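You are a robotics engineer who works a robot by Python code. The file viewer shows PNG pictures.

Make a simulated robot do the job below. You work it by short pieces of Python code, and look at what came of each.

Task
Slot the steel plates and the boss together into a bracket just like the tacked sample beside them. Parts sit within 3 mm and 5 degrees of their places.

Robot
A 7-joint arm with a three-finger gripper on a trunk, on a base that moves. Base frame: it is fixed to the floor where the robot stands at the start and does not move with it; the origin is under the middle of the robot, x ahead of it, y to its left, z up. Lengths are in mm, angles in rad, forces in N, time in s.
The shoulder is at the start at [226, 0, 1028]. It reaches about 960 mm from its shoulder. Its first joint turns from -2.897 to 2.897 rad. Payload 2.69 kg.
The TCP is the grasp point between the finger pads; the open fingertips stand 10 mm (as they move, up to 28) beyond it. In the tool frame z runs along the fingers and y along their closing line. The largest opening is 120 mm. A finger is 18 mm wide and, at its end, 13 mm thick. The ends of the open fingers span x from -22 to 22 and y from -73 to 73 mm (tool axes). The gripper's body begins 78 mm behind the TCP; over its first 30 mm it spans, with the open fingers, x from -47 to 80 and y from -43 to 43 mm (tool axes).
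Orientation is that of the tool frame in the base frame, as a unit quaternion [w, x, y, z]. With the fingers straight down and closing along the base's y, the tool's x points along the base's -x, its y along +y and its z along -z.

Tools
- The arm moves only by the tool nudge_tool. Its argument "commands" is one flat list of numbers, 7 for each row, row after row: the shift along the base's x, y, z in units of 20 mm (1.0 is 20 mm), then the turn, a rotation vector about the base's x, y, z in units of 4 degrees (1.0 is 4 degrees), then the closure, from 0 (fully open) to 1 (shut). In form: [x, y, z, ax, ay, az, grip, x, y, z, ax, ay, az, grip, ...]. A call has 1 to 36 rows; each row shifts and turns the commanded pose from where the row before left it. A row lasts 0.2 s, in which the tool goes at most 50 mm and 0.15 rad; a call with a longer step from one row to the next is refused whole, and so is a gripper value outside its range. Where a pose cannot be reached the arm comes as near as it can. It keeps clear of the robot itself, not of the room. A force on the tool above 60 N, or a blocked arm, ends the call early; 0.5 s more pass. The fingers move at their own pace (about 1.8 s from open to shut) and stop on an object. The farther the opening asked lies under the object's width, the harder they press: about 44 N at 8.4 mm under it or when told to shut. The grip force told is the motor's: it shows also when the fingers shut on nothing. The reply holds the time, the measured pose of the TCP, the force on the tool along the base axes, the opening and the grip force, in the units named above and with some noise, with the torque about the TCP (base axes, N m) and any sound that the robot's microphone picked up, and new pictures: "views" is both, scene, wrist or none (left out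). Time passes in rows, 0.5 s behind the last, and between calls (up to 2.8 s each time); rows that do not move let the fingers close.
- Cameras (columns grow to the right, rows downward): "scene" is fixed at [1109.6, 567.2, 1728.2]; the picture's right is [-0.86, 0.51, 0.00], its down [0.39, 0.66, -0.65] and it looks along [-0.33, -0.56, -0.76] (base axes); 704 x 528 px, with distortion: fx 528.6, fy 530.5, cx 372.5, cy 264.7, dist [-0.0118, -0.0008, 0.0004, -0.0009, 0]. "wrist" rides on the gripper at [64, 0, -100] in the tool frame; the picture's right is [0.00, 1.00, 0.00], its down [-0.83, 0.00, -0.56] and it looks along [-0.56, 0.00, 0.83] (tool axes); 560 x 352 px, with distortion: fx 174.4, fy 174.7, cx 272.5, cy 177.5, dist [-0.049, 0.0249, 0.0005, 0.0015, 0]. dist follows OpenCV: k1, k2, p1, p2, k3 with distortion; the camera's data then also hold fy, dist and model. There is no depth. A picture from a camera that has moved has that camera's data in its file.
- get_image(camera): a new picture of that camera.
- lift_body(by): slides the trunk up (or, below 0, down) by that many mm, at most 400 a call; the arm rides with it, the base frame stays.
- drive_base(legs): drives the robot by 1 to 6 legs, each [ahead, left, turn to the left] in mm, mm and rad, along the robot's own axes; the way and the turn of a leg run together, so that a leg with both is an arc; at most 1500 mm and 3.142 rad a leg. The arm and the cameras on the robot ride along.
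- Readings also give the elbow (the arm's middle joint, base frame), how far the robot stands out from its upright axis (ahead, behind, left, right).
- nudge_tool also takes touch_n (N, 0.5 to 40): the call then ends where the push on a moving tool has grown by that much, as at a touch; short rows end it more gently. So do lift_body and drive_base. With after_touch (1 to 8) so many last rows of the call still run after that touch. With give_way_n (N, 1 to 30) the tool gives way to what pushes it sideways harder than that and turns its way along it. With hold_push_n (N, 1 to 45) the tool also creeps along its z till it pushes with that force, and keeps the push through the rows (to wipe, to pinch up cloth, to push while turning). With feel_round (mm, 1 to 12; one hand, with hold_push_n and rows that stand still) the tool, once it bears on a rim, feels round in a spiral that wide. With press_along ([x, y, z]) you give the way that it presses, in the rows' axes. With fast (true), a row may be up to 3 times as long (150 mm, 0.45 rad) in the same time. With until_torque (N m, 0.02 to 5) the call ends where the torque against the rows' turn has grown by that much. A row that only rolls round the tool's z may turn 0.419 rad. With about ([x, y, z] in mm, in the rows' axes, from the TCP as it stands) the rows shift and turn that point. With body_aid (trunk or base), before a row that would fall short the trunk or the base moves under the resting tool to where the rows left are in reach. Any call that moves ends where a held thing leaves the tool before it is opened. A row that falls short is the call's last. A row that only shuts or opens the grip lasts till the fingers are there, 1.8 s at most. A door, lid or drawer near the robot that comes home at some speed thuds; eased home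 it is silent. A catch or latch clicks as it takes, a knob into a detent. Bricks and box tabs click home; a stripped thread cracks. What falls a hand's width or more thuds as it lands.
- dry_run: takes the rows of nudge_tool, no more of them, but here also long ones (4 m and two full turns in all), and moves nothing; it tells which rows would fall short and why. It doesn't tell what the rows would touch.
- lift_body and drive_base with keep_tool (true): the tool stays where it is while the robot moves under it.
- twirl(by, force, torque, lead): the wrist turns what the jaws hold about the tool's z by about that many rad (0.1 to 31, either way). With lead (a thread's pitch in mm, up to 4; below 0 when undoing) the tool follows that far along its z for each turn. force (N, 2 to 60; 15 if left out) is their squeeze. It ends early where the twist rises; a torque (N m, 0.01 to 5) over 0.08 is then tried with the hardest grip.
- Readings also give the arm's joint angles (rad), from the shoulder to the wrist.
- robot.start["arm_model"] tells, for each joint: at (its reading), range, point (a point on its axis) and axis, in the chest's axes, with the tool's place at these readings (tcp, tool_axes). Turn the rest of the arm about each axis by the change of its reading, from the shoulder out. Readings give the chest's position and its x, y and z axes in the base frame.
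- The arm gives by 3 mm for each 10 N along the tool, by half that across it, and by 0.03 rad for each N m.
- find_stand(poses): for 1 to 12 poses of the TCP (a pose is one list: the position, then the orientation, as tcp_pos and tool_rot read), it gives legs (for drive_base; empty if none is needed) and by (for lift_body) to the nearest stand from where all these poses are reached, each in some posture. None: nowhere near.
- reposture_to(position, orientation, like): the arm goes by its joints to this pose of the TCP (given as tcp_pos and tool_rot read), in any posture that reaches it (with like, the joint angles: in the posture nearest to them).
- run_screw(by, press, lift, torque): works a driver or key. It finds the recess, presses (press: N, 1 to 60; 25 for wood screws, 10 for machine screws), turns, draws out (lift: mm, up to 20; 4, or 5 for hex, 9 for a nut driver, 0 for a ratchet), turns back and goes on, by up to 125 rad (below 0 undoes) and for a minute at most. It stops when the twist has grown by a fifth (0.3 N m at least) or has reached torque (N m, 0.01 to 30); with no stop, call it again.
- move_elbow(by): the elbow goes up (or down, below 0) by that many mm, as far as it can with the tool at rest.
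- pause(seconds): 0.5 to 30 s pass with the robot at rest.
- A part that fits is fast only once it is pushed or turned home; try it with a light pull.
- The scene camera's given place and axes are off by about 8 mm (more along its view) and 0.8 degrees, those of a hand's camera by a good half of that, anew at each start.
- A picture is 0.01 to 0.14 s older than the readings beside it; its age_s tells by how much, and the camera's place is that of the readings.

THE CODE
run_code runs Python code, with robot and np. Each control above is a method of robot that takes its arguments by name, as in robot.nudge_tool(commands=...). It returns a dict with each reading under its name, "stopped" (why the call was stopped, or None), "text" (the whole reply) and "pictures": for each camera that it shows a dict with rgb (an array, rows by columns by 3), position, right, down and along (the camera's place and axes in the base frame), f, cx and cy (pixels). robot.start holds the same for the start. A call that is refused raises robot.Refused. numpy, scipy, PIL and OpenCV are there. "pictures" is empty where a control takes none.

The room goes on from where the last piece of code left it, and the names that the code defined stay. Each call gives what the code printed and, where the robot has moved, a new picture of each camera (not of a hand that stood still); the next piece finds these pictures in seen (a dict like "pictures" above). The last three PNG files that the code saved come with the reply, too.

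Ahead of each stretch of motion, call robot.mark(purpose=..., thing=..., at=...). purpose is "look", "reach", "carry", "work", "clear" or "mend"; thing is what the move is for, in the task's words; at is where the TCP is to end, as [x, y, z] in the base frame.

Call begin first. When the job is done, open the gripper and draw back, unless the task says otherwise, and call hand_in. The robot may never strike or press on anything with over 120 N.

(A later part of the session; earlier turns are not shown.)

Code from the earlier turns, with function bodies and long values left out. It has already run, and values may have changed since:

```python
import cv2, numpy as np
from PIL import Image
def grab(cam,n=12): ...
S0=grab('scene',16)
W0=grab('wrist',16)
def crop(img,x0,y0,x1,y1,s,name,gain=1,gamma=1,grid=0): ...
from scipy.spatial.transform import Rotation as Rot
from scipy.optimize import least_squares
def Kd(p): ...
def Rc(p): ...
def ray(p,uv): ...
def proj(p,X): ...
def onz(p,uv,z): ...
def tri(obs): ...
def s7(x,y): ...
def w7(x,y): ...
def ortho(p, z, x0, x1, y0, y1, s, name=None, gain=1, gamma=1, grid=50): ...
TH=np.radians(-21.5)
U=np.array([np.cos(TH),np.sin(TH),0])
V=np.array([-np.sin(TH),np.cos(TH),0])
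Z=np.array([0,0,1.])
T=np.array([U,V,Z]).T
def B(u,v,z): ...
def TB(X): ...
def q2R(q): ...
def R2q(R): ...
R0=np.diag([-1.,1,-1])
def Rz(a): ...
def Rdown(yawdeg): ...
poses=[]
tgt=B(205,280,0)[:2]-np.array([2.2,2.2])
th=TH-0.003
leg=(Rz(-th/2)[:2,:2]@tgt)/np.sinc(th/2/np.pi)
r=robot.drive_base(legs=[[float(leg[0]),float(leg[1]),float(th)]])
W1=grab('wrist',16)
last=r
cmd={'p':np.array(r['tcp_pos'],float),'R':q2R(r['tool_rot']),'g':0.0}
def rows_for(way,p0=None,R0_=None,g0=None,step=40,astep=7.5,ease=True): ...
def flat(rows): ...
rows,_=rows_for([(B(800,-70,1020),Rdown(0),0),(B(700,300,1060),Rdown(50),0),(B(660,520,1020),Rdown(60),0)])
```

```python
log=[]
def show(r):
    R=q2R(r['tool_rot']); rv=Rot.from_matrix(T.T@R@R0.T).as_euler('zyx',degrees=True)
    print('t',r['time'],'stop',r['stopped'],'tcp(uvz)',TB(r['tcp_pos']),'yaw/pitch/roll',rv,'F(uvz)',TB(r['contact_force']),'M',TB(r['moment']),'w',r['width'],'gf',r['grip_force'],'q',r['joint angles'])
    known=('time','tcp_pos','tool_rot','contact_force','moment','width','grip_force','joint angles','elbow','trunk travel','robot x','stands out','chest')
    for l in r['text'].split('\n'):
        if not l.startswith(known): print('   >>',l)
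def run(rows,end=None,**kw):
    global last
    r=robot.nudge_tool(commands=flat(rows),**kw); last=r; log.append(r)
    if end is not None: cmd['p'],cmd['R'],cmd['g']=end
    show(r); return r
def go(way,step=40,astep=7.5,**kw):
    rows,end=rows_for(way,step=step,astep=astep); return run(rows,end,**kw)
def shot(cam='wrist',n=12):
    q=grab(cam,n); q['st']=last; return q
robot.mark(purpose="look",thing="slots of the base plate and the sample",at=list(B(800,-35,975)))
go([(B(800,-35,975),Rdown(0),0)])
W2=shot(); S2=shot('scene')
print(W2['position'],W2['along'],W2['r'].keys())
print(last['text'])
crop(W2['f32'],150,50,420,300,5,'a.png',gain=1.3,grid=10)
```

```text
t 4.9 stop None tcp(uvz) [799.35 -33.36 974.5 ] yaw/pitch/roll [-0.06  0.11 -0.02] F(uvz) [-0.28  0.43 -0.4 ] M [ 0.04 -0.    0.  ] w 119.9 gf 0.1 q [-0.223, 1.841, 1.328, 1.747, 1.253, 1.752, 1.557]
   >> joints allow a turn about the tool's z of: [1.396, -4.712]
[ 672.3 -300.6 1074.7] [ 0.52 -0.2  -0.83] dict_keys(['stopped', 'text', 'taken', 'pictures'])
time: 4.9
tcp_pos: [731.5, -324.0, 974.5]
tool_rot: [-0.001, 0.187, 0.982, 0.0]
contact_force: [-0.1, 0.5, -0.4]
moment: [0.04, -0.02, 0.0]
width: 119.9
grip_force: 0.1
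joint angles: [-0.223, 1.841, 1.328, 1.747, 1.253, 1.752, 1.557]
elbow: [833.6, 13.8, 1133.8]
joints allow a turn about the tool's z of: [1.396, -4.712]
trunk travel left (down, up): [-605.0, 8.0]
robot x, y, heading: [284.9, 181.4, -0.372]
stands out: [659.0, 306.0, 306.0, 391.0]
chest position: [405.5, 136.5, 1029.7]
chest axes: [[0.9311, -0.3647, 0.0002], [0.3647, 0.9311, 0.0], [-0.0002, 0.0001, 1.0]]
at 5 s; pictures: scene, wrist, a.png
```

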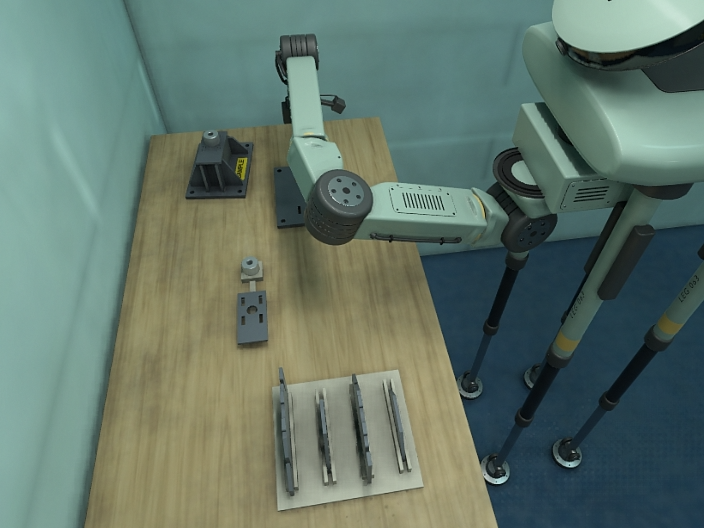

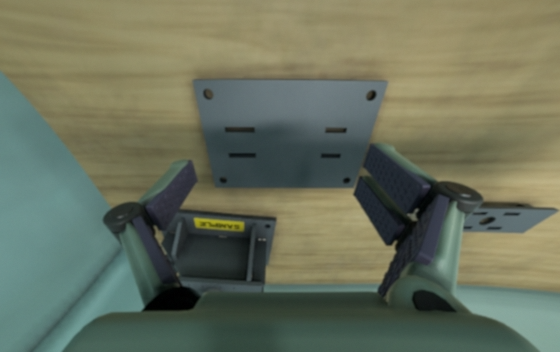

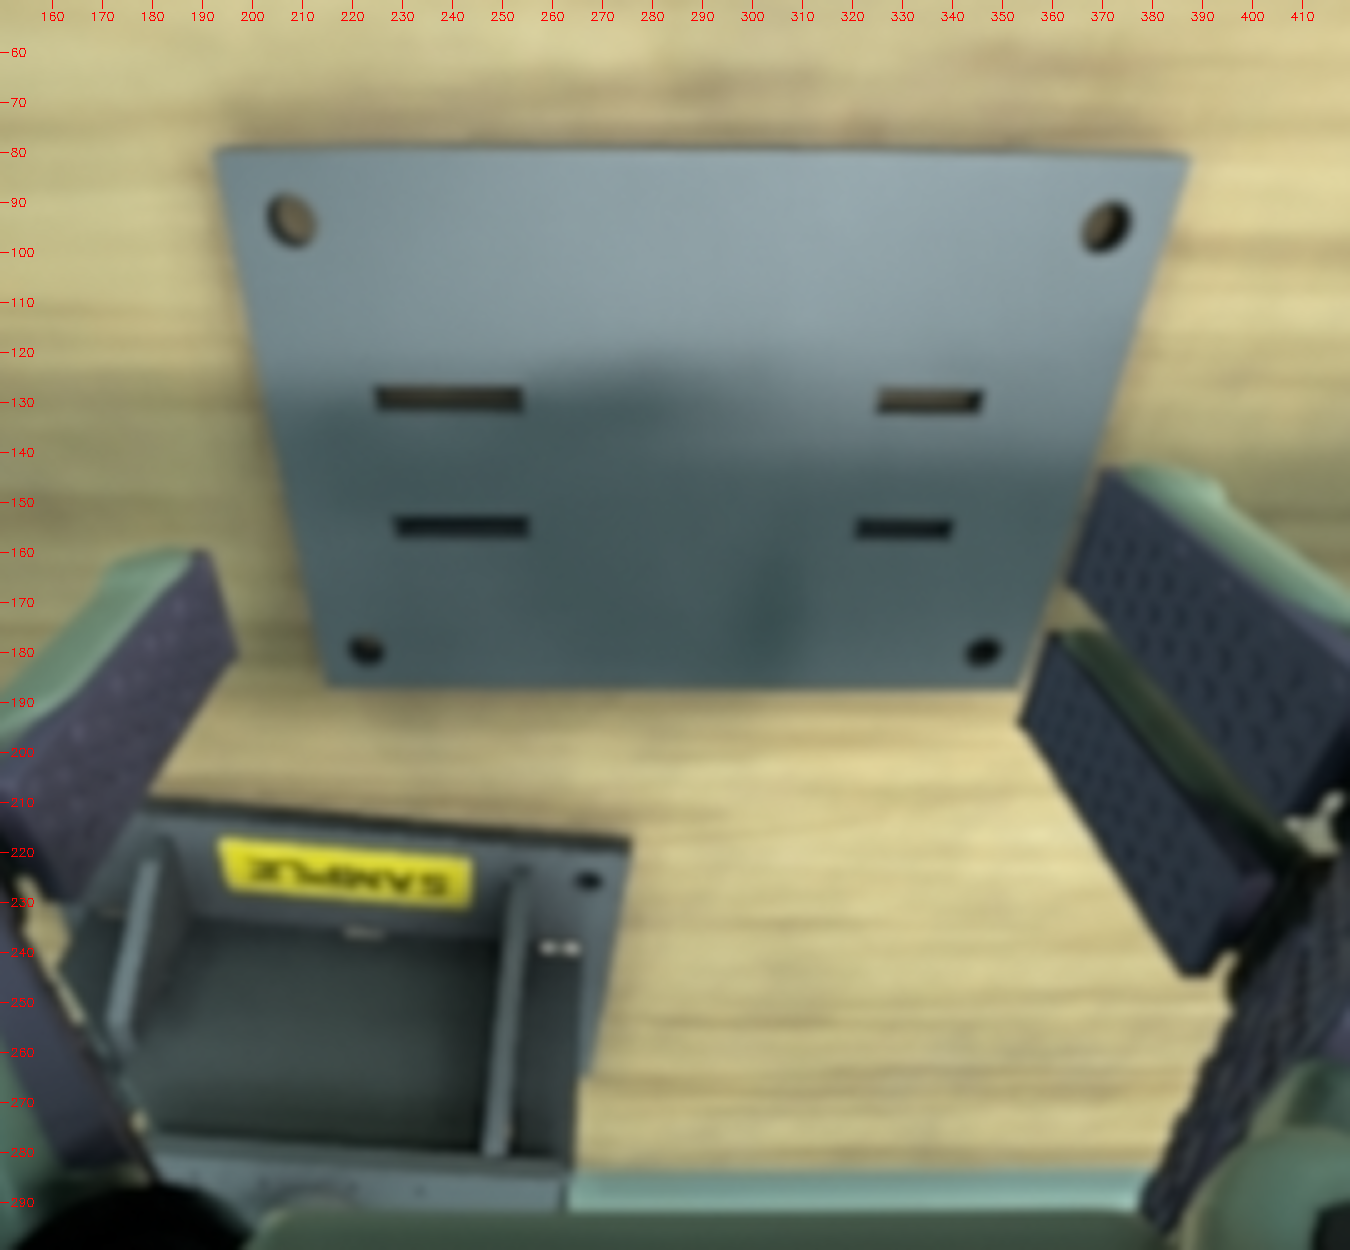

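```python
def c5(x,y): return (150+x/5-.5,50+y/5-.5)
def w1(x,y): return (230+x/7-.5,190+y/7-.5)
for a,b in [((291,220),(411,126)),((1106,227),(883,126)),((366,650),(395,320)),((983,652),(809,318)),((588,881),(515,453))]:
    X,e=tri([(W2,c5(*a)),(W1,w1(*b))]); print(TB(X),e)
def orthoT(p,z,u0,u1,v0,v1,s,name=None,gain=1,gamma=1,grid=10):
    us=np.arange(u1,u0,-1/s); vs=np.arange(v1,v0,-1/s)
    Vv,Uu=np.meshgrid(vs,us); P=np.c_[Uu.ravel(),Vv.ravel(),np.full(Uu.size,z)]@T.T
    uv=proj(p,P).astype(np.float32).reshape(Uu.shape+(2,))
    a=cv2.remap(p.get('f32',p['rgb']).astype(np.float32),uv[...,0],uv[...,1],cv2.INTER_CUBIC)
    a=np.clip(255*np.clip(a*gain/255,0,1)**gamma,0,255).astype(np.uint8).copy()
    for x in range(int(np.ceil(u0/grid))*grid,int(u1),grid):
        r=int(round((u1-x)*s)); cv2.line(a,(0,r),(10,r),(255,0,0),1); cv2.putText(a,str(x),(12,r+4),0,.4,(255,0,0),1)
    for y in range(int(np.ceil(v0/grid))*grid,int(v1),grid):
        c=int(round((v1-y)*s)); cv2.line(a,(c,0),(c,10),(255,0,0),1); cv2.putText(a,str(y),(c-12,22),0,.4,(255,0,0),1)
    if name: Image.fromarray(a).save(name)
    return a
orthoT(W2,865,745,915,-140,100,5,'a.png',gain=1.4)
for yaw in (10,25,40):
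    rows,_=rows_for([(B(760,250,1040),Rdown(yaw/2),0),(B(690,540,1020),Rdown(yaw),0)])
    print(yaw,len(rows),robot.dry_run(commands=flat(rows))['text'])
```

```text
[ 763.68 -104.69  868.01] [array([-0.1,  0.1]), array([ 0., -0.])]
[764.1   72.67 867.82] [array([-1.2,  0.1]), array([0.5, 0.1])]
[ 878.24 -105.32  865.95] [array([ 0.2, -0.2]), array([-0.1,  0.1])]
[879.62  74.06 863.92] [array([-0.8, -0. ]), array([0.4, 0. ])]
[982.47 -42.42 861.26] [array([ 0., -0.]), array([-0.,  0.])]
10 16 every row is in reach
25 16 every row is in reach
40 16 every row is in reach
at 5 s; pictures: scene, wrist, a.png
```

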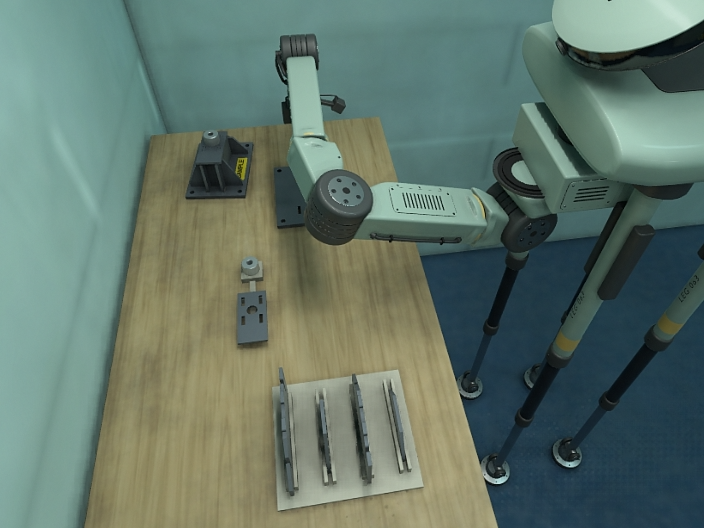

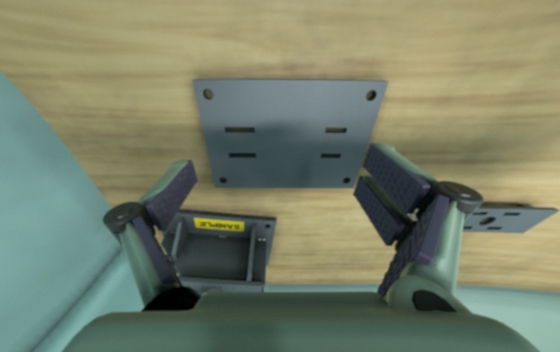

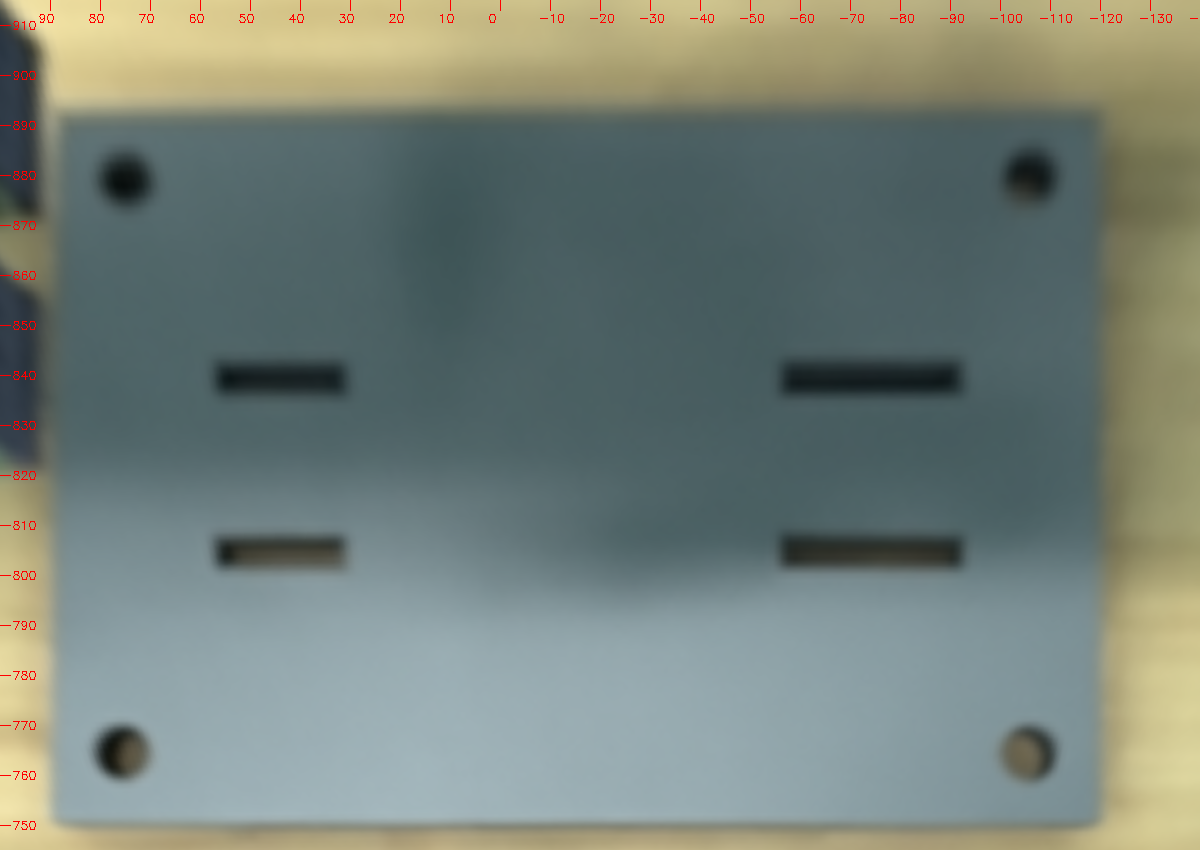

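```python
robot.mark(purpose="reach",thing="steel plates in the rack",at=list(B(715,555,1015)))
go([(B(715,555,1015),Rdown(12),0)],step=45)
W3=shot(); S3=shot('scene')
crop(W3['f32'],170,70,420,300,5,'a.png',gain=1.3,grid=10)
```

```text
t 8.2 stop None tcp(uvz) [ 712.62  555.42 1016.9 ] yaw/pitch/roll [12.1  -0.03 -0.11] F(uvz) [-0.34 -0.78  0.2 ] M [-0.01  0.03  0.  ] w 119.9 gf 0.0 q [-1.819, 1.836, 1.133, 1.965, 1.14, 1.848, 2.663]
   >> joints allow a turn about the tool's z of: [0.349, -0.524]
at 8 s; pictures: scene, wrist, a.png
```

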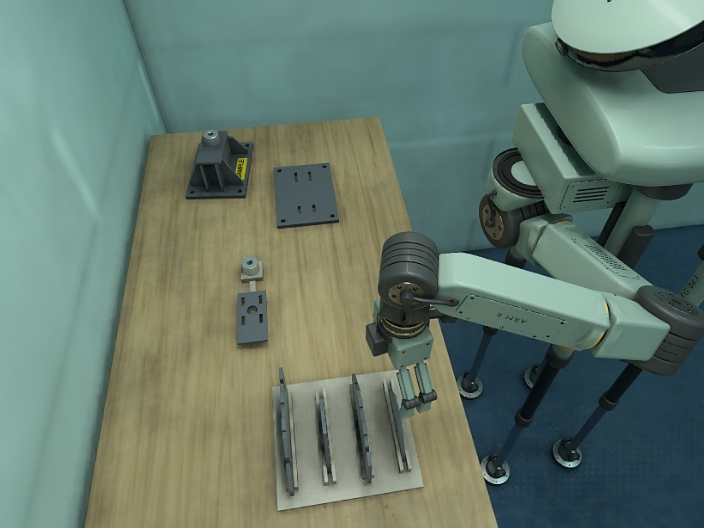

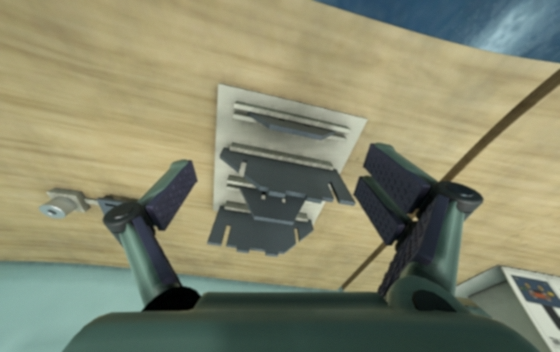

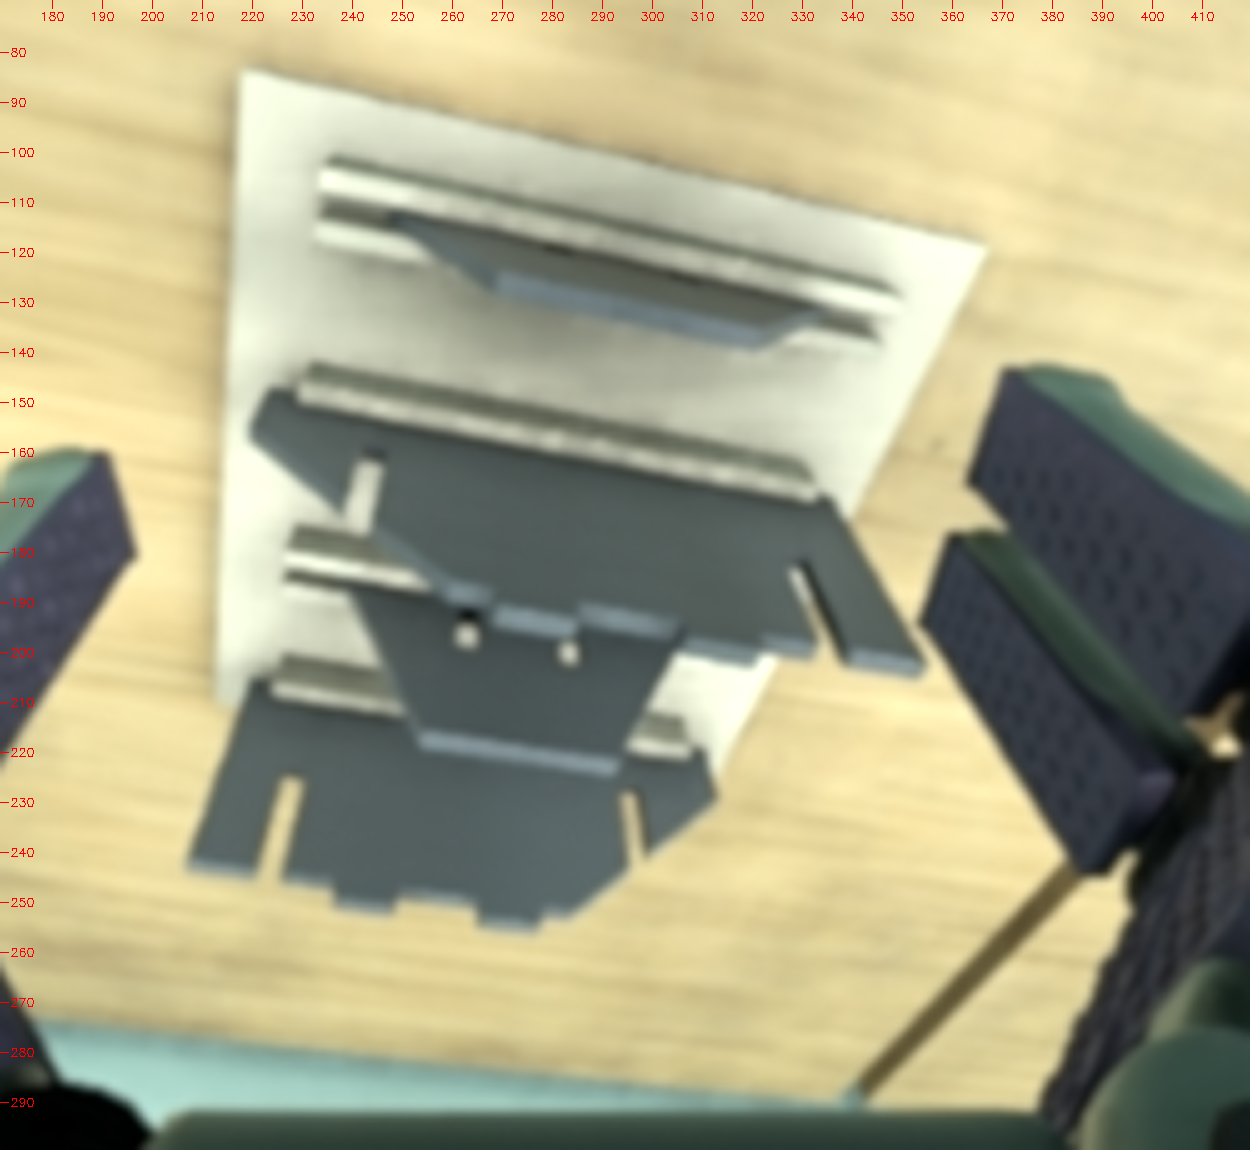

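```python
def sideT(p,u,v0,v1,z0,z1,s,name=None,gain=1,gamma=1,grid=10):
    zs=np.arange(z1,z0,-1/s); vs=np.arange(v1,v0,-1/s)
    Vv,Zz=np.meshgrid(vs,zs); P=np.c_[np.full(Vv.size,u),Vv.ravel(),Zz.ravel()]@T.T
    uv=proj(p,P).astype(np.float32).reshape(Vv.shape+(2,))
    a=cv2.remap(p.get('f32',p['rgb']).astype(np.float32),uv[...,0],uv[...,1],cv2.INTER_CUBIC)
    a=np.clip(255*np.clip(a*gain/255,0,1)**gamma,0,255).astype(np.uint8).copy()
    for x in range(int(np.ceil(z0/grid))*grid,int(z1),grid):
        r=int(round((z1-x)*s)); cv2.line(a,(0,r),(10,r),(255,0,0),1); cv2.putText(a,str(x),(12,r+4),0,.4,(255,0,0),1)
    for y in range(int(np.ceil(v0/grid))*grid,int(v1),grid):
        c=int(round((v1-y)*s)); cv2.line(a,(c,0),(c,10),(255,0,0),1); cv2.putText(a,str(y),(c-12,22),0,.4,(255,0,0),1)
    if name: Image.fromarray(a).save(name)
    return a
def c3(x,y): return (170+x/5-.5,70+y/5-.5)
for a,b in [((241,68),(398,369.5)),((988,244),(423,486.5)),((214,700),(272,386.5))]:
    X,e=tri([(W3,c3(*a)),(S0,b)]); print(TB(X),e)
print(TB(onz(W3,[c3(241,68),c3(988,244),c3(214,700)],861)))
orthoT(W3,880,680,940,450,700,4,'a.png',gain=1.2)
sideT(W3,780,470,690,850,980,5,'b.png',gain=1.3)
sideT(W3,897,470,690,850,980,5,'c.png',gain=1.3)
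print(last['text'])
for yaw in (60,90):
    rows,_=rows_for([(B(783,560,1020),Rdown(yaw),0.7)])
    print(yaw,len(rows),robot.dry_run(commands=flat(rows))['text'])
```

```text
[694.25 467.14 849.16] [array([-5.1,  3.9]), array([3.7, 3.1])]
[693.61 682.42 869.45] [array([-5.2,  5.8]), array([6.1, 0.9])]
[930.64 467.65 854.06] [array([-3.3,  1.3]), array([1.4, 3.7])]
[[686.17 476.95 861.  ]
 [685.71 690.55 861.  ]
 [917.95 476.21 861.  ]]
time: 8.2
tcp_pos: [866.6, 255.6, 1016.9]
tool_rot: [0.0, 0.082, 0.997, -0.001]
contact_force: [-0.6, -0.6, 0.2]
moment: [0.0, 0.03, 0.0]
width: 119.9
grip_force: 0.0
joint angles: [-1.819, 1.836, 1.133, 1.965, 1.14, 1.848, 2.663]
elbow: [572.5, 435.9, 1136.2]
joints allow a turn about the tool's z of: [0.349, -0.524]
trunk travel left (down, up): [-605.0, 8.0]
robot x, y, heading: [284.9, 181.4, -0.372]
stands out: [561.0, 306.0, 410.0, 306.0]
chest position: [405.3, 136.0, 1029.4]
chest axes: [[0.9311, -0.3647, -0.0001], [0.3647, 0.9311, 0.0], [0.0001, -0.0001, 1.0]]
60 7 every row is in reach
90 11 every row is in reach
at 8 s; pictures: scene, wrist, a.png, b.png, c.png
```

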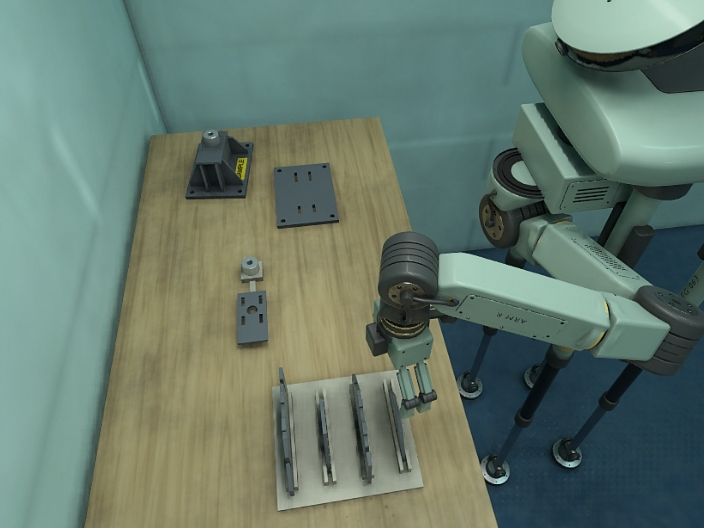

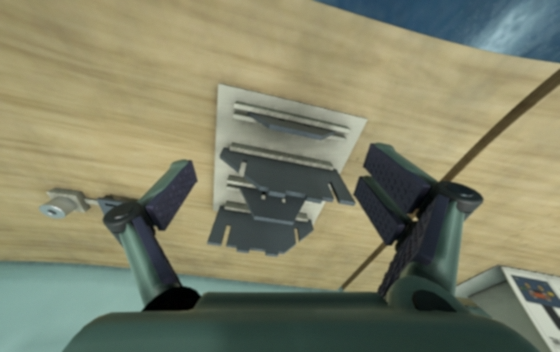

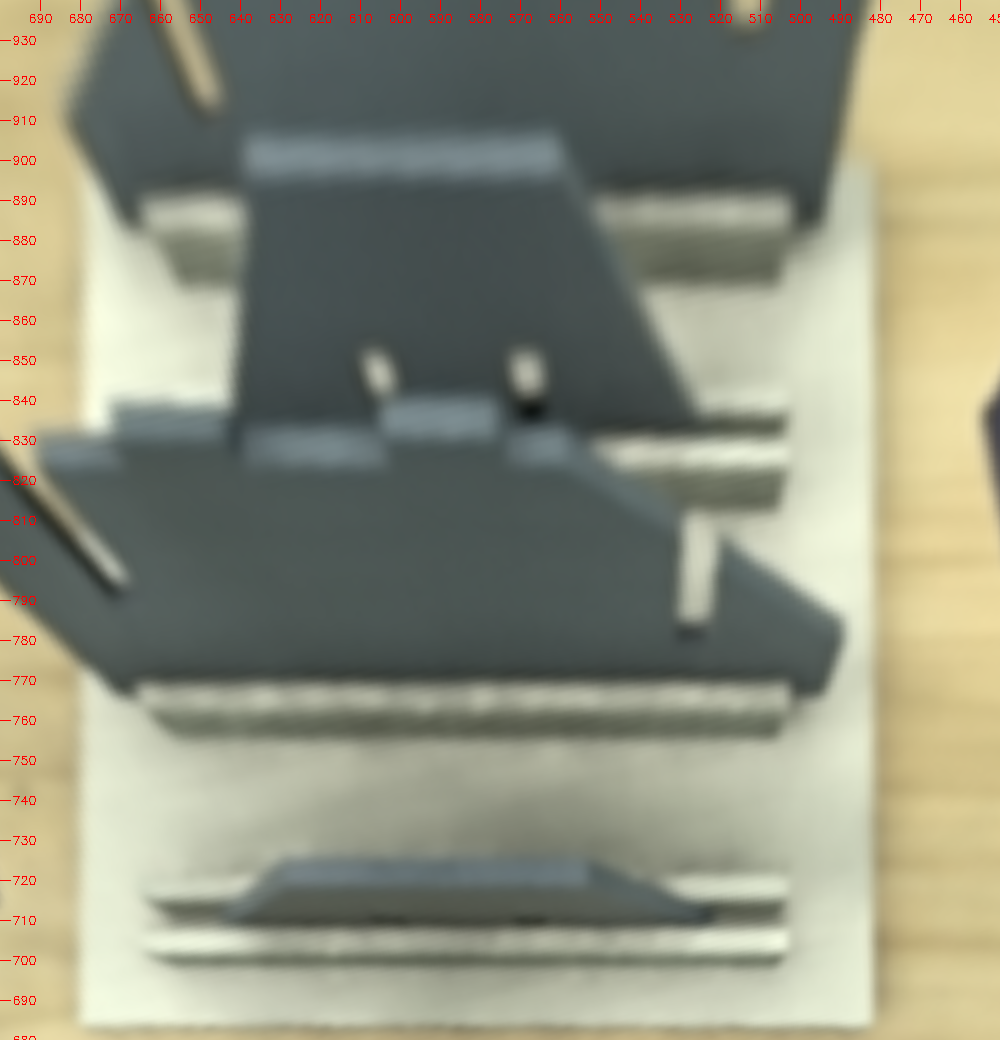

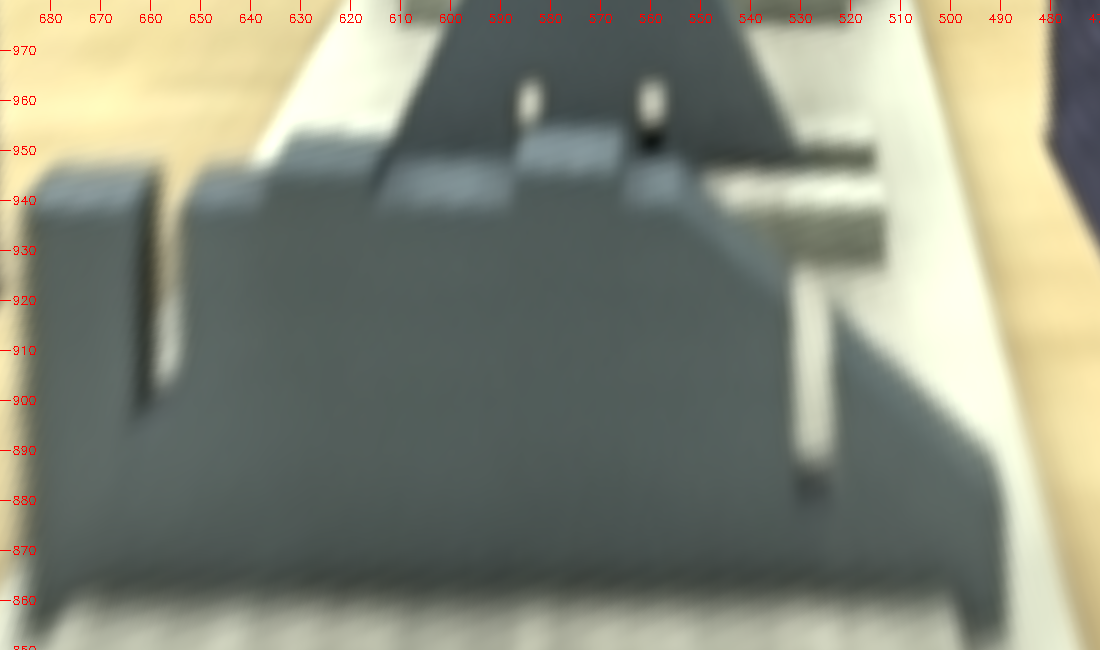

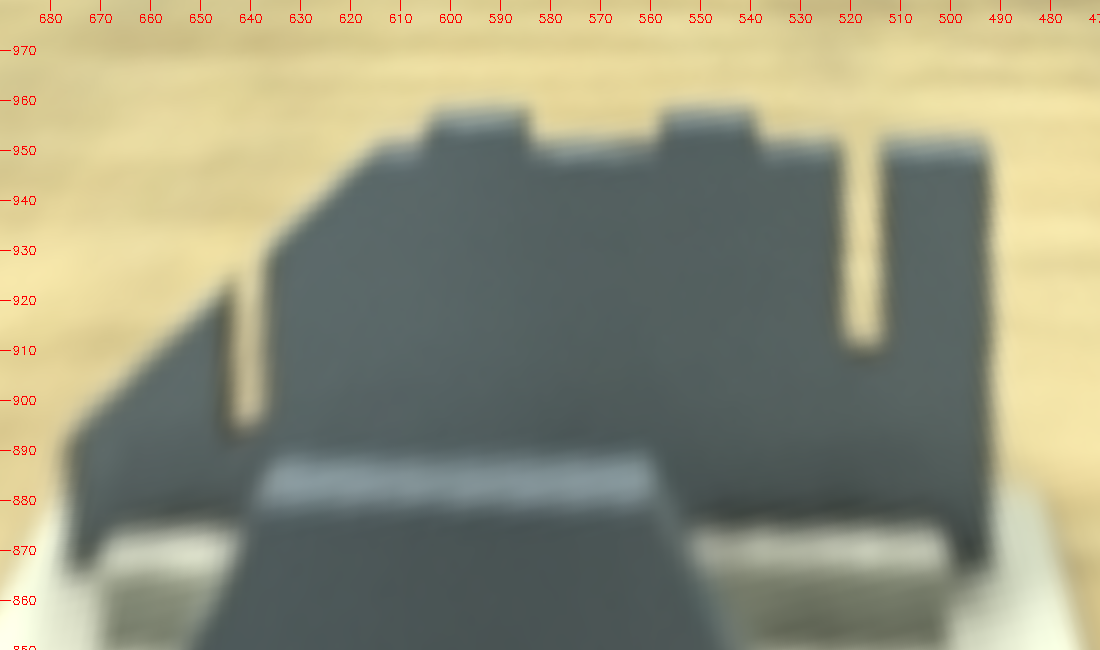

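```python
views={'S0':S0,'W0':W0,'W1':W1,'W2':W2,'W3':W3}
def s12(x,y): return (265+x/12-.5,155+y/12-.5)
def sa(x,y): return (180+x/12-.5,120+y/12-.5)
def w1b(x,y): return (460+x/9-.5,175+y/9-.5)
def sb(x,y): return (215+x/9-.5,245+y/9-.5)
def sc6(x,y): return (260+x/6-.5,355+y/6-.5)
pts={
 'h1':dict(S0=s12(713,140),W0=w7(578,141),W1=w1(411,126),W2=c5(291,220)),
 'h2':dict(S0=s12(172,188),W0=w7(478,283),W1=w1(395,320),W2=c5(366,650)),
 'h3':dict(S0=s12(808,729),W0=w7(931,231),W1=w1(883,126),W2=c5(1106,227)),
 'h4':dict(S0=s12(218,789),W0=w7(804,355),W1=w1(809,318),W2=c5(983,652)),
 'sl1':dict(S0=s12(539,255),W0=w7(603,209),W1=w1(484,199),W2=c5(449,398.5)),
 'sl2':dict(S0=s12(372,267),W0=w7(572,251),W1=w1(477,258),W2=c5(461.5,527)),
 'sl3':dict(S0=s12(588,639),W0=w7(828,263),W1=w1(778,200),W2=c5(930,401)),
 'sl4':dict(S0=s12(412,658),W0=w7(791,301),W1=w1(760,258),W2=c5(904,529)),
 'sh1':dict(S0=sa(807,304),W0=w7(203,319),W1=w1(139,427)),
 'sh2':dict(S0=sa(717,855),W0=w7(519,404),W1=w1(515,453),W2=c5(588,881)),
 'm1':dict(S0=sc6(831,88),W3=c3(241,68),W1=w1b(728,85)),
 'm2':dict(S0=sc6(982,790),W3=c3(988,244)),
 'm3':dict(S0=sc6(72,194),W3=c3(214,702),W1=w1b(92,607)),
 'boss':dict(S0=sb(311,155),W0=w7(968,519),W1=w1(1099,469)),
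}
def corr(p,d,kind):
    q=dict(p); R=Rc(p)
    q['position']=p['position']+R@d[:3]; R2=R@Rot.from_rotvec(d[3:6]).as_matrix()
    q['right'],q['down'],q['along']=R2.T; return q
def BA(pts,views,zgroups=(),verbose=True):
    names=list(pts); wn=[k for k in views if k[0]=='W']
    X0=np.array([tri([(views[k],uv) for k,uv in pts[n].items()])[0] for n in names])
    def cams(x):
        c={}
        for k in views:
            if k[0]=='S': c[k]=corr(views[k],x[6:12],0)
            else:
                i=wn.index(k); c[k]=corr(views[k],x[:6]+x[12+6*i:18+6*i],0)
        return c
    o=12+6*len(wn)
    def res(x):
        c=cams(x); X=x[o:].reshape(-1,3); r=[x[:3]/2.5,x[3:6]/0.005,x[6:9]/6,x[9:12]/0.009]
        for i,k in enumerate(wn):
            d=x[12+6*i:18+6*i]; r+= [d[:3]/(1.0 if k=='W0' else .3),d[3:]/(.002 if k=='W0' else .001)]
        for j,n in enumerate(names):
            for k,uv in pts[n].items(): r.append((proj(c[k],X[j])[0]-uv)/.3)
        for g in zgroups:
            z=X[[names.index(n) for n in g],2]; r.append((z-z.mean())/.1)
        return np.concatenate(r)
    x0=np.r_[np.zeros(o),X0.ravel()]
    s=least_squares(res,x0,x_scale=np.r_[np.tile([1,1,1,.003,.003,.003],o//6),np.ones(X0.size)],loss='soft_l1')
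    c=cams(s.x); X=s.x[o:].reshape(-1,3)
    sd=np.sqrt(np.diag(np.linalg.inv(s.jac.T@s.jac)))
    if verbose:
        print('wrist',s.x[:3],np.degrees(s.x[3:6]),'sd',sd[:3],np.degrees(sd[3:6]));print('scene',s.x[6:9],np.degrees(s.x[9:12]),'sd',sd[6:9],np.degrees(sd[9:12]))
        for j,n in enumerate(names): print(n,TB(X[j]),sd[o+3*j:o+3*j+3],{k:np.round(proj(c[k],X[j])[0]-uv,1).tolist() for k,uv in pts[n].items()})
    return s.x[:6],s.x[6:12],c,dict(zip(names,X))
dW,dS,C,XX=BA(pts,views,[['h1','h2','h3','h4','sl1','sl2','sl3','sl4','sh1','sh2'],['m1','m2','m3']])
```

```text
wrist [-3.13 -0.18 -0.42] [-0.37  0.4  -0.06] sd [3.04 2.14 2.34] [0.11 0.11 0.08]
scene [ 4.04  2.66 -0.23] [-0.18  0.62 -0.63] sd [4.52 3.67 3.56] [0.16 0.2  0.15]
h1 [ 764.2  -104.9   872.04] [2.22 2.95 2.51] {'S0': [0.1, -0.1], 'W0': [0.0, -0.0], 'W1': [0.0, 0.0], 'W2': [0.0, 0.0]}
h2 [ 876.11 -104.96  872.05] [2.31 3.01 2.51] {'S0': [0.0, -0.0], 'W0': [0.0, -0.1], 'W1': [-0.1, 0.1], 'W2': [0.0, 0.0]}
h3 [763.8   70.67 872.05] [2.22 3.   2.51] {'S0': [-0.1, 0.0], 'W0': [-0.0, -0.1], 'W1': [-0.1, -0.0], 'W2': [0.0, -0.0]}
h4 [875.45  70.83 872.05] [2.31 3.05 2.51] {'S0': [-0.0, 0.0], 'W0': [-0.0, -0.1], 'W1': [-0.0, 0.0], 'W2': [0.0, -0.0]}
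sl1 [803.23 -74.4  872.04] [2.24 2.98 2.51] {'S0': [-0.1, -0.2], 'W0': [0.1, 0.1], 'W1': [-0.0, 0.2], 'W2': [0.0, -0.1]}
sl2 [837.13 -74.31 872.05] [2.27 3.   2.51] {'S0': [-0.0, 0.1], 'W0': [0.0, 0.1], 'W1': [-0.2, 0.1], 'W2': [0.0, -0.1]}
sl3 [802.85  40.26 872.05] [2.24 3.01 2.51] {'S0': [0.0, 0.0], 'W0': [-0.0, 0.0], 'W1': [-0.1, -0.1], 'W2': [0.0, 0.0]}
sl4 [836.81  40.56 872.05] [2.27 3.03 2.51] {'S0': [0.0, -0.0], 'W0': [-0.0, 0.1], 'W1': [-0.2, -0.1], 'W2': [0.1, -0.0]}
sh1 [ 953.87 -217.5   872.05] [2.48 3.03 2.51] {'S0': [0.0, 0.1], 'W0': [-0.1, -0.2], 'W1': [0.1, 0.1]}
sh2 [972.67 -42.87 872.05] [2.42 3.08 2.51] {'S0': [-0.1, -0.0], 'W0': [0.0, 0.2], 'W1': [0.2, -0.2], 'W2': [-0.1, -0.0]}
m1 [687.41 477.   866.91] [2.15 2.92 2.71] {'S0': [-0.3, -0.1], 'W3': [-0.1, 0.1], 'W1': [0.2, -0.3]}
m2 [686.11 686.25 866.93] [2.23 3.08 2.71] {'S0': [0.1, 0.1], 'W3': [-0.2, 0.0]}
m3 [915.81 477.84 866.93] [2.42 3.09 2.71] {'S0': [-0.0, -0.2], 'W3': [0.3, -0.0], 'W1': [-0.1, 0.0]}
boss [946.89 208.79 899.98] [2.42 3.19 2.63] {'S0': [0.2, 0.1], 'W0': [-0.0, 0.0], 'W1': [-0.1, 0.4]}
at 8 s; pictures: none, as the robot has not moved
```

```python
def sB(x,y): return (265+x/8-.5,360+y/8-.5)
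def sC(x,y): return (340+x/8-.5,360+y/8-.5)
L={'w3 tall end':(sC(237,843),c3(923,668)),'w3 tab2 +v':(sC(202,594),c3(757,659)),'w3 tab1 +v':(sC(167,373),c3(576,627)),
 'w1 tall end':(sB(123,59),c3(186,866)),'w1 tabA +v':(sB(139,341),c3(396,911)),'w1 tabB +v':(sB(150,562),c3(540,929)),
 'tall rib -v':(sB(452,314),c3(420,739)),'tall rib +v':(sB(479,591),c3(616,768)),
 'low rib -v':(sC(431,280),c3(496,284)),'low rib +v':(sC(489,575),c3(760,341))}
for n,(a,b) in L.items():
    X,e=tri([(C['S0'],a),(C['W3'],b)]); print(n,TB(X),e)
sideT(C['W3'],769,470,690,860,980,5,'b.png',gain=1.3)
sideT(C['W3'],885,470,690,860,980,5,'c.png',gain=1.3)
```

```text
w3 tall end [771.02 671.13 956.27] [array([0.2, 0.1]), array([-0.2,  0.1])]
w3 tab2 +v [771.42 626.25 962.33] [array([-0.3, -0.2]), array([ 0.4, -0.3])]
w3 tab1 +v [771.41 581.93 962.2 ] [array([-0.1, -0.1]), array([ 0.2, -0.1])]
w1 tall end [891.03 492.78 957.1 ] [array([0. , 0.1]), array([-0.1,  0.1])]
w1 tabA +v [890.47 557.32 962.65] [array([-0.1, -0.2]), array([ 0.2, -0.1])]
w1 tabB +v [890.62 602.02 962.51] [array([-0.1, -0.1]), array([ 0.1, -0.1])]
tall rib -v [830.32 553.94 948.53] [array([-0.1, -0.1]), array([ 0.1, -0.1])]
tall rib +v [830.82 610.48 947.66] [array([-0.2, -0.2]), array([ 0.2, -0.1])]
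low rib -v [711.62 549.91 919.06] [array([-0.1, -0.1]), array([ 0.2, -0.1])]
low rib +v [711.53 613.83 918.98] [array([0., 0.]), array([-0.,  0.])]
at 8 s; pictures: b.png, c.png
```

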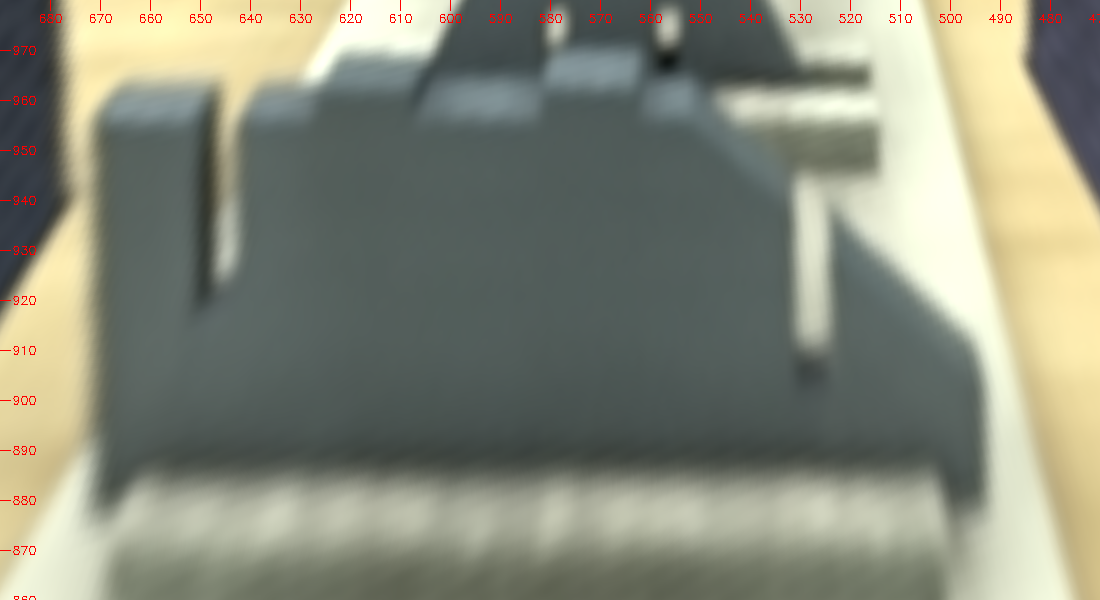

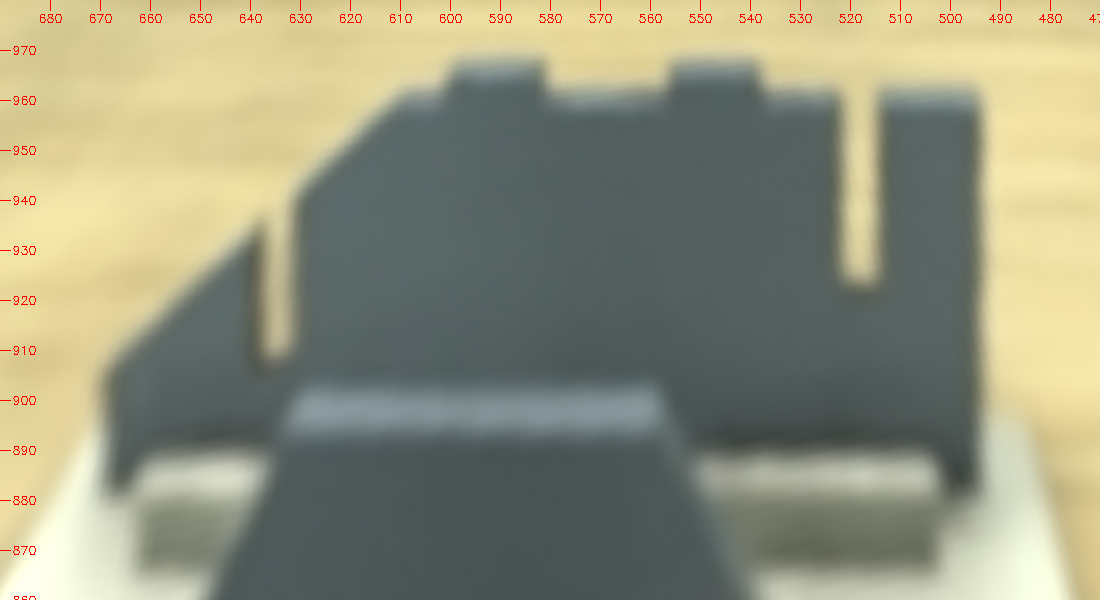

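```python
robot.mark(purpose="reach",thing="near web plate",at=list(B(771.3,592,1005)))
go([(B(771.3,592,1005),Rdown(90),0.72)],astep=8)
W4=shot(); S4=shot('scene')
crop(W4['f32'],150,30,400,300,5,'a.png',gain=1.3,grid=10)
```

```text
t 10.8 stop None tcp(uvz) [ 772.58  593.12 1003.  ] yaw/pitch/roll [90.4  -0.13 -0.22] F(uvz) [-0.45  0.04  0.5 ] M [-0.01 -0.    0.03] w 33.3 gf 0.1 q [-1.695, 1.925, 1.307, 1.752, 1.166, 1.745, 1.426]
   >> joints allow a turn about the tool's z of: [1.571, -0.175]
at 11 s; pictures: scene, wrist, a.png
```

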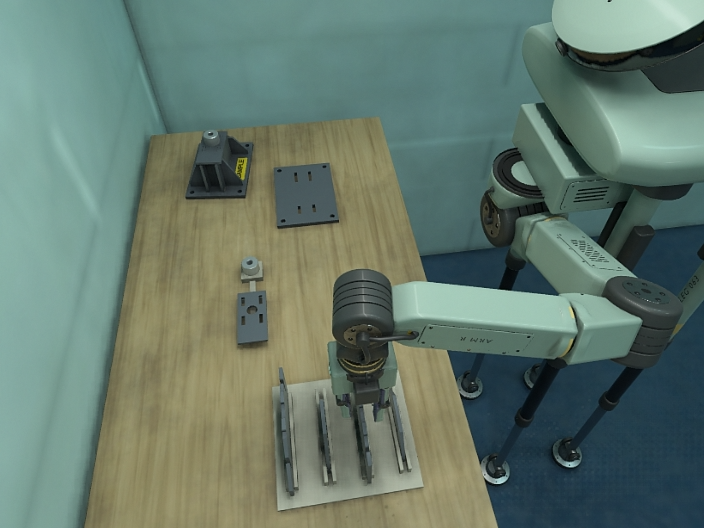

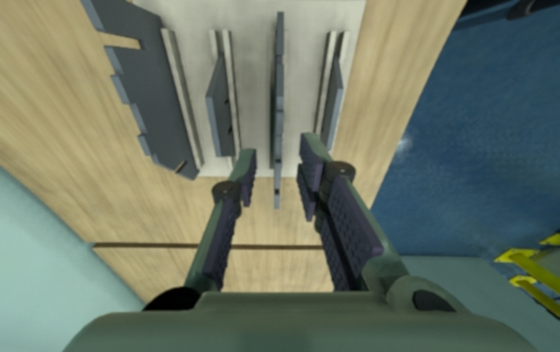

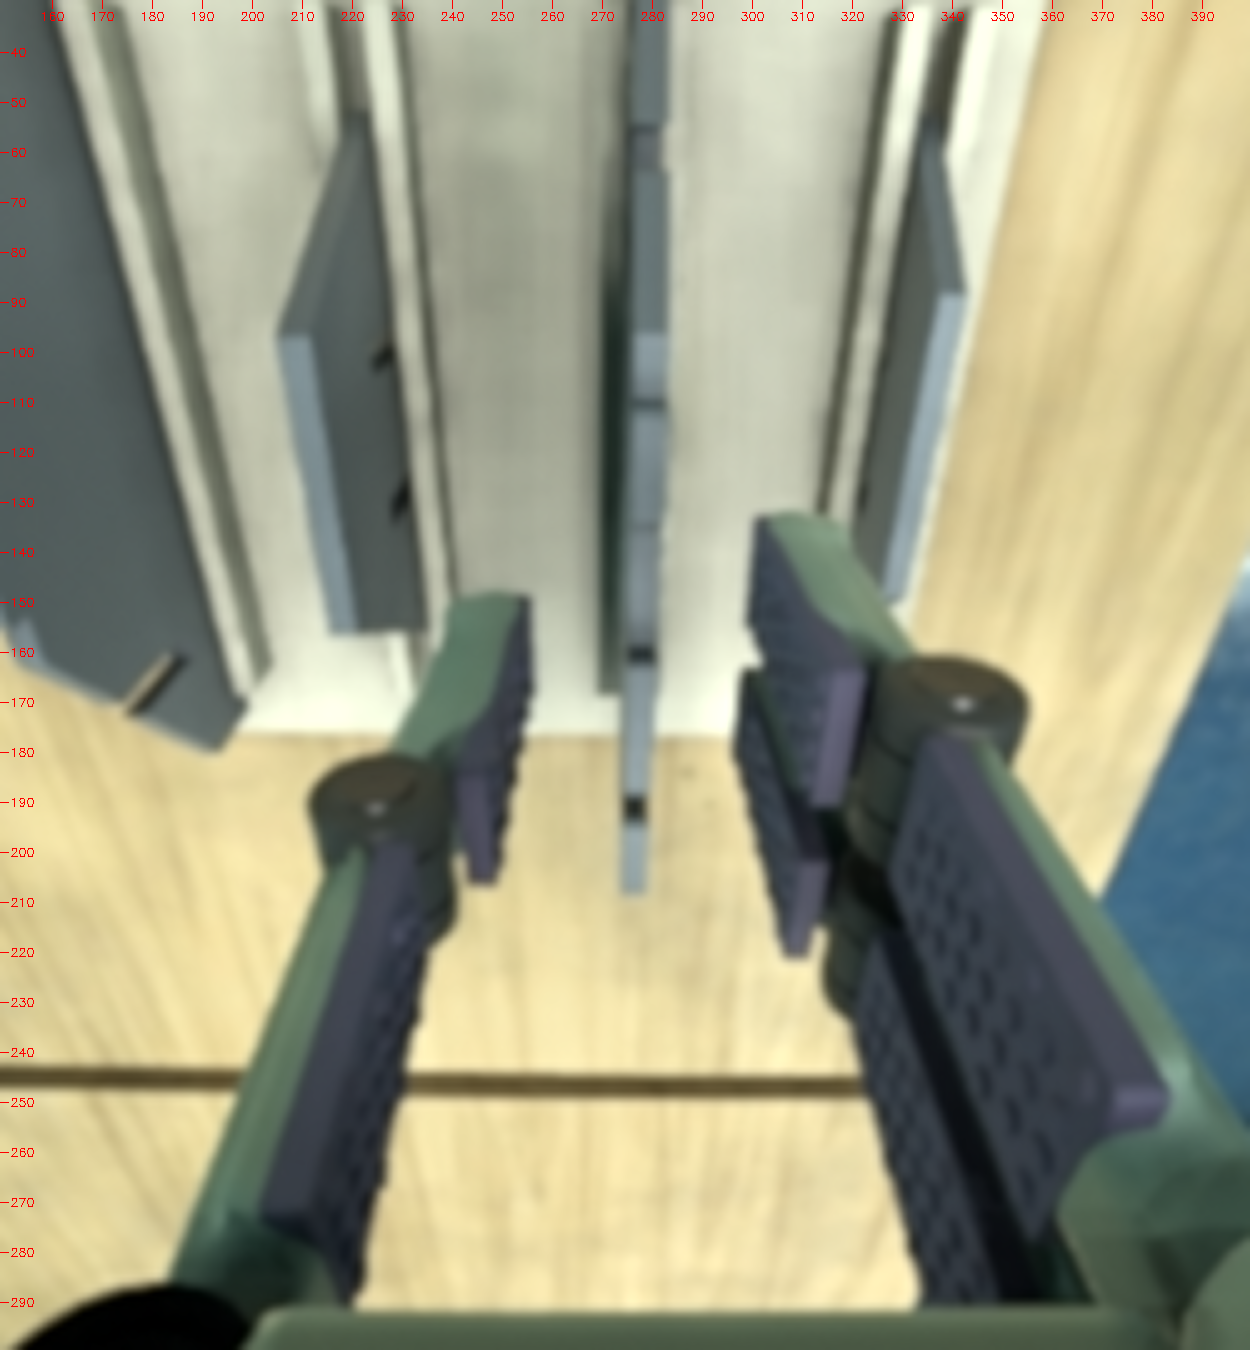

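```python
def c4(x,y): return (150+x/5-.5,30+y/5-.5)
views['W4']=W4
crop(W4['f32'],225,120,335,230,10,'a.png',gain=1.5,grid=10)
crop(W4['f32'],70,0,380,190,4,'b.png',gain=1.1,grid=10)
def camtool(p):
    st=p['st']; R=q2R(st['tool_rot']); return (p['position']-np.array(st['tcp_pos']))@R, R.T@Rc(p)
for w in (W1,W2,W3,W4): 
    a,b=camtool(w); print(a,b.ravel())
rr=[robot.get_image(camera='wrist')['pictures']['wrist'] for i in range(4)]
for p in rr: print(p['position'],p['along'])
```

```text
[ 63.57   1.58 -99.7 ] [ 0.   -0.83 -0.56  1.    0.    0.    0.   -0.56  0.83]
[  63.85   -0.03 -100.07] [ 0.01 -0.83 -0.56  1.    0.01  0.    0.   -0.56  0.83]
[ 64.9    0.71 -98.91] [ 0.   -0.83 -0.56  1.    0.    0.   -0.   -0.56  0.83]
[  63.5    -0.55 -100.85] [ 0.   -0.83 -0.56  1.    0.   -0.    0.   -0.56  0.83]
[ 913.8  209.7 1104.1] [ 0.2   0.52 -0.83]
[ 913.8  209.7 1104.1] [ 0.2   0.52 -0.83]
[ 913.8  209.7 1104.1] [ 0.2   0.52 -0.83]
[ 913.8  209.7 1104.1] [ 0.2   0.52 -0.83]
at 11 s; pictures: a.png, b.png
```

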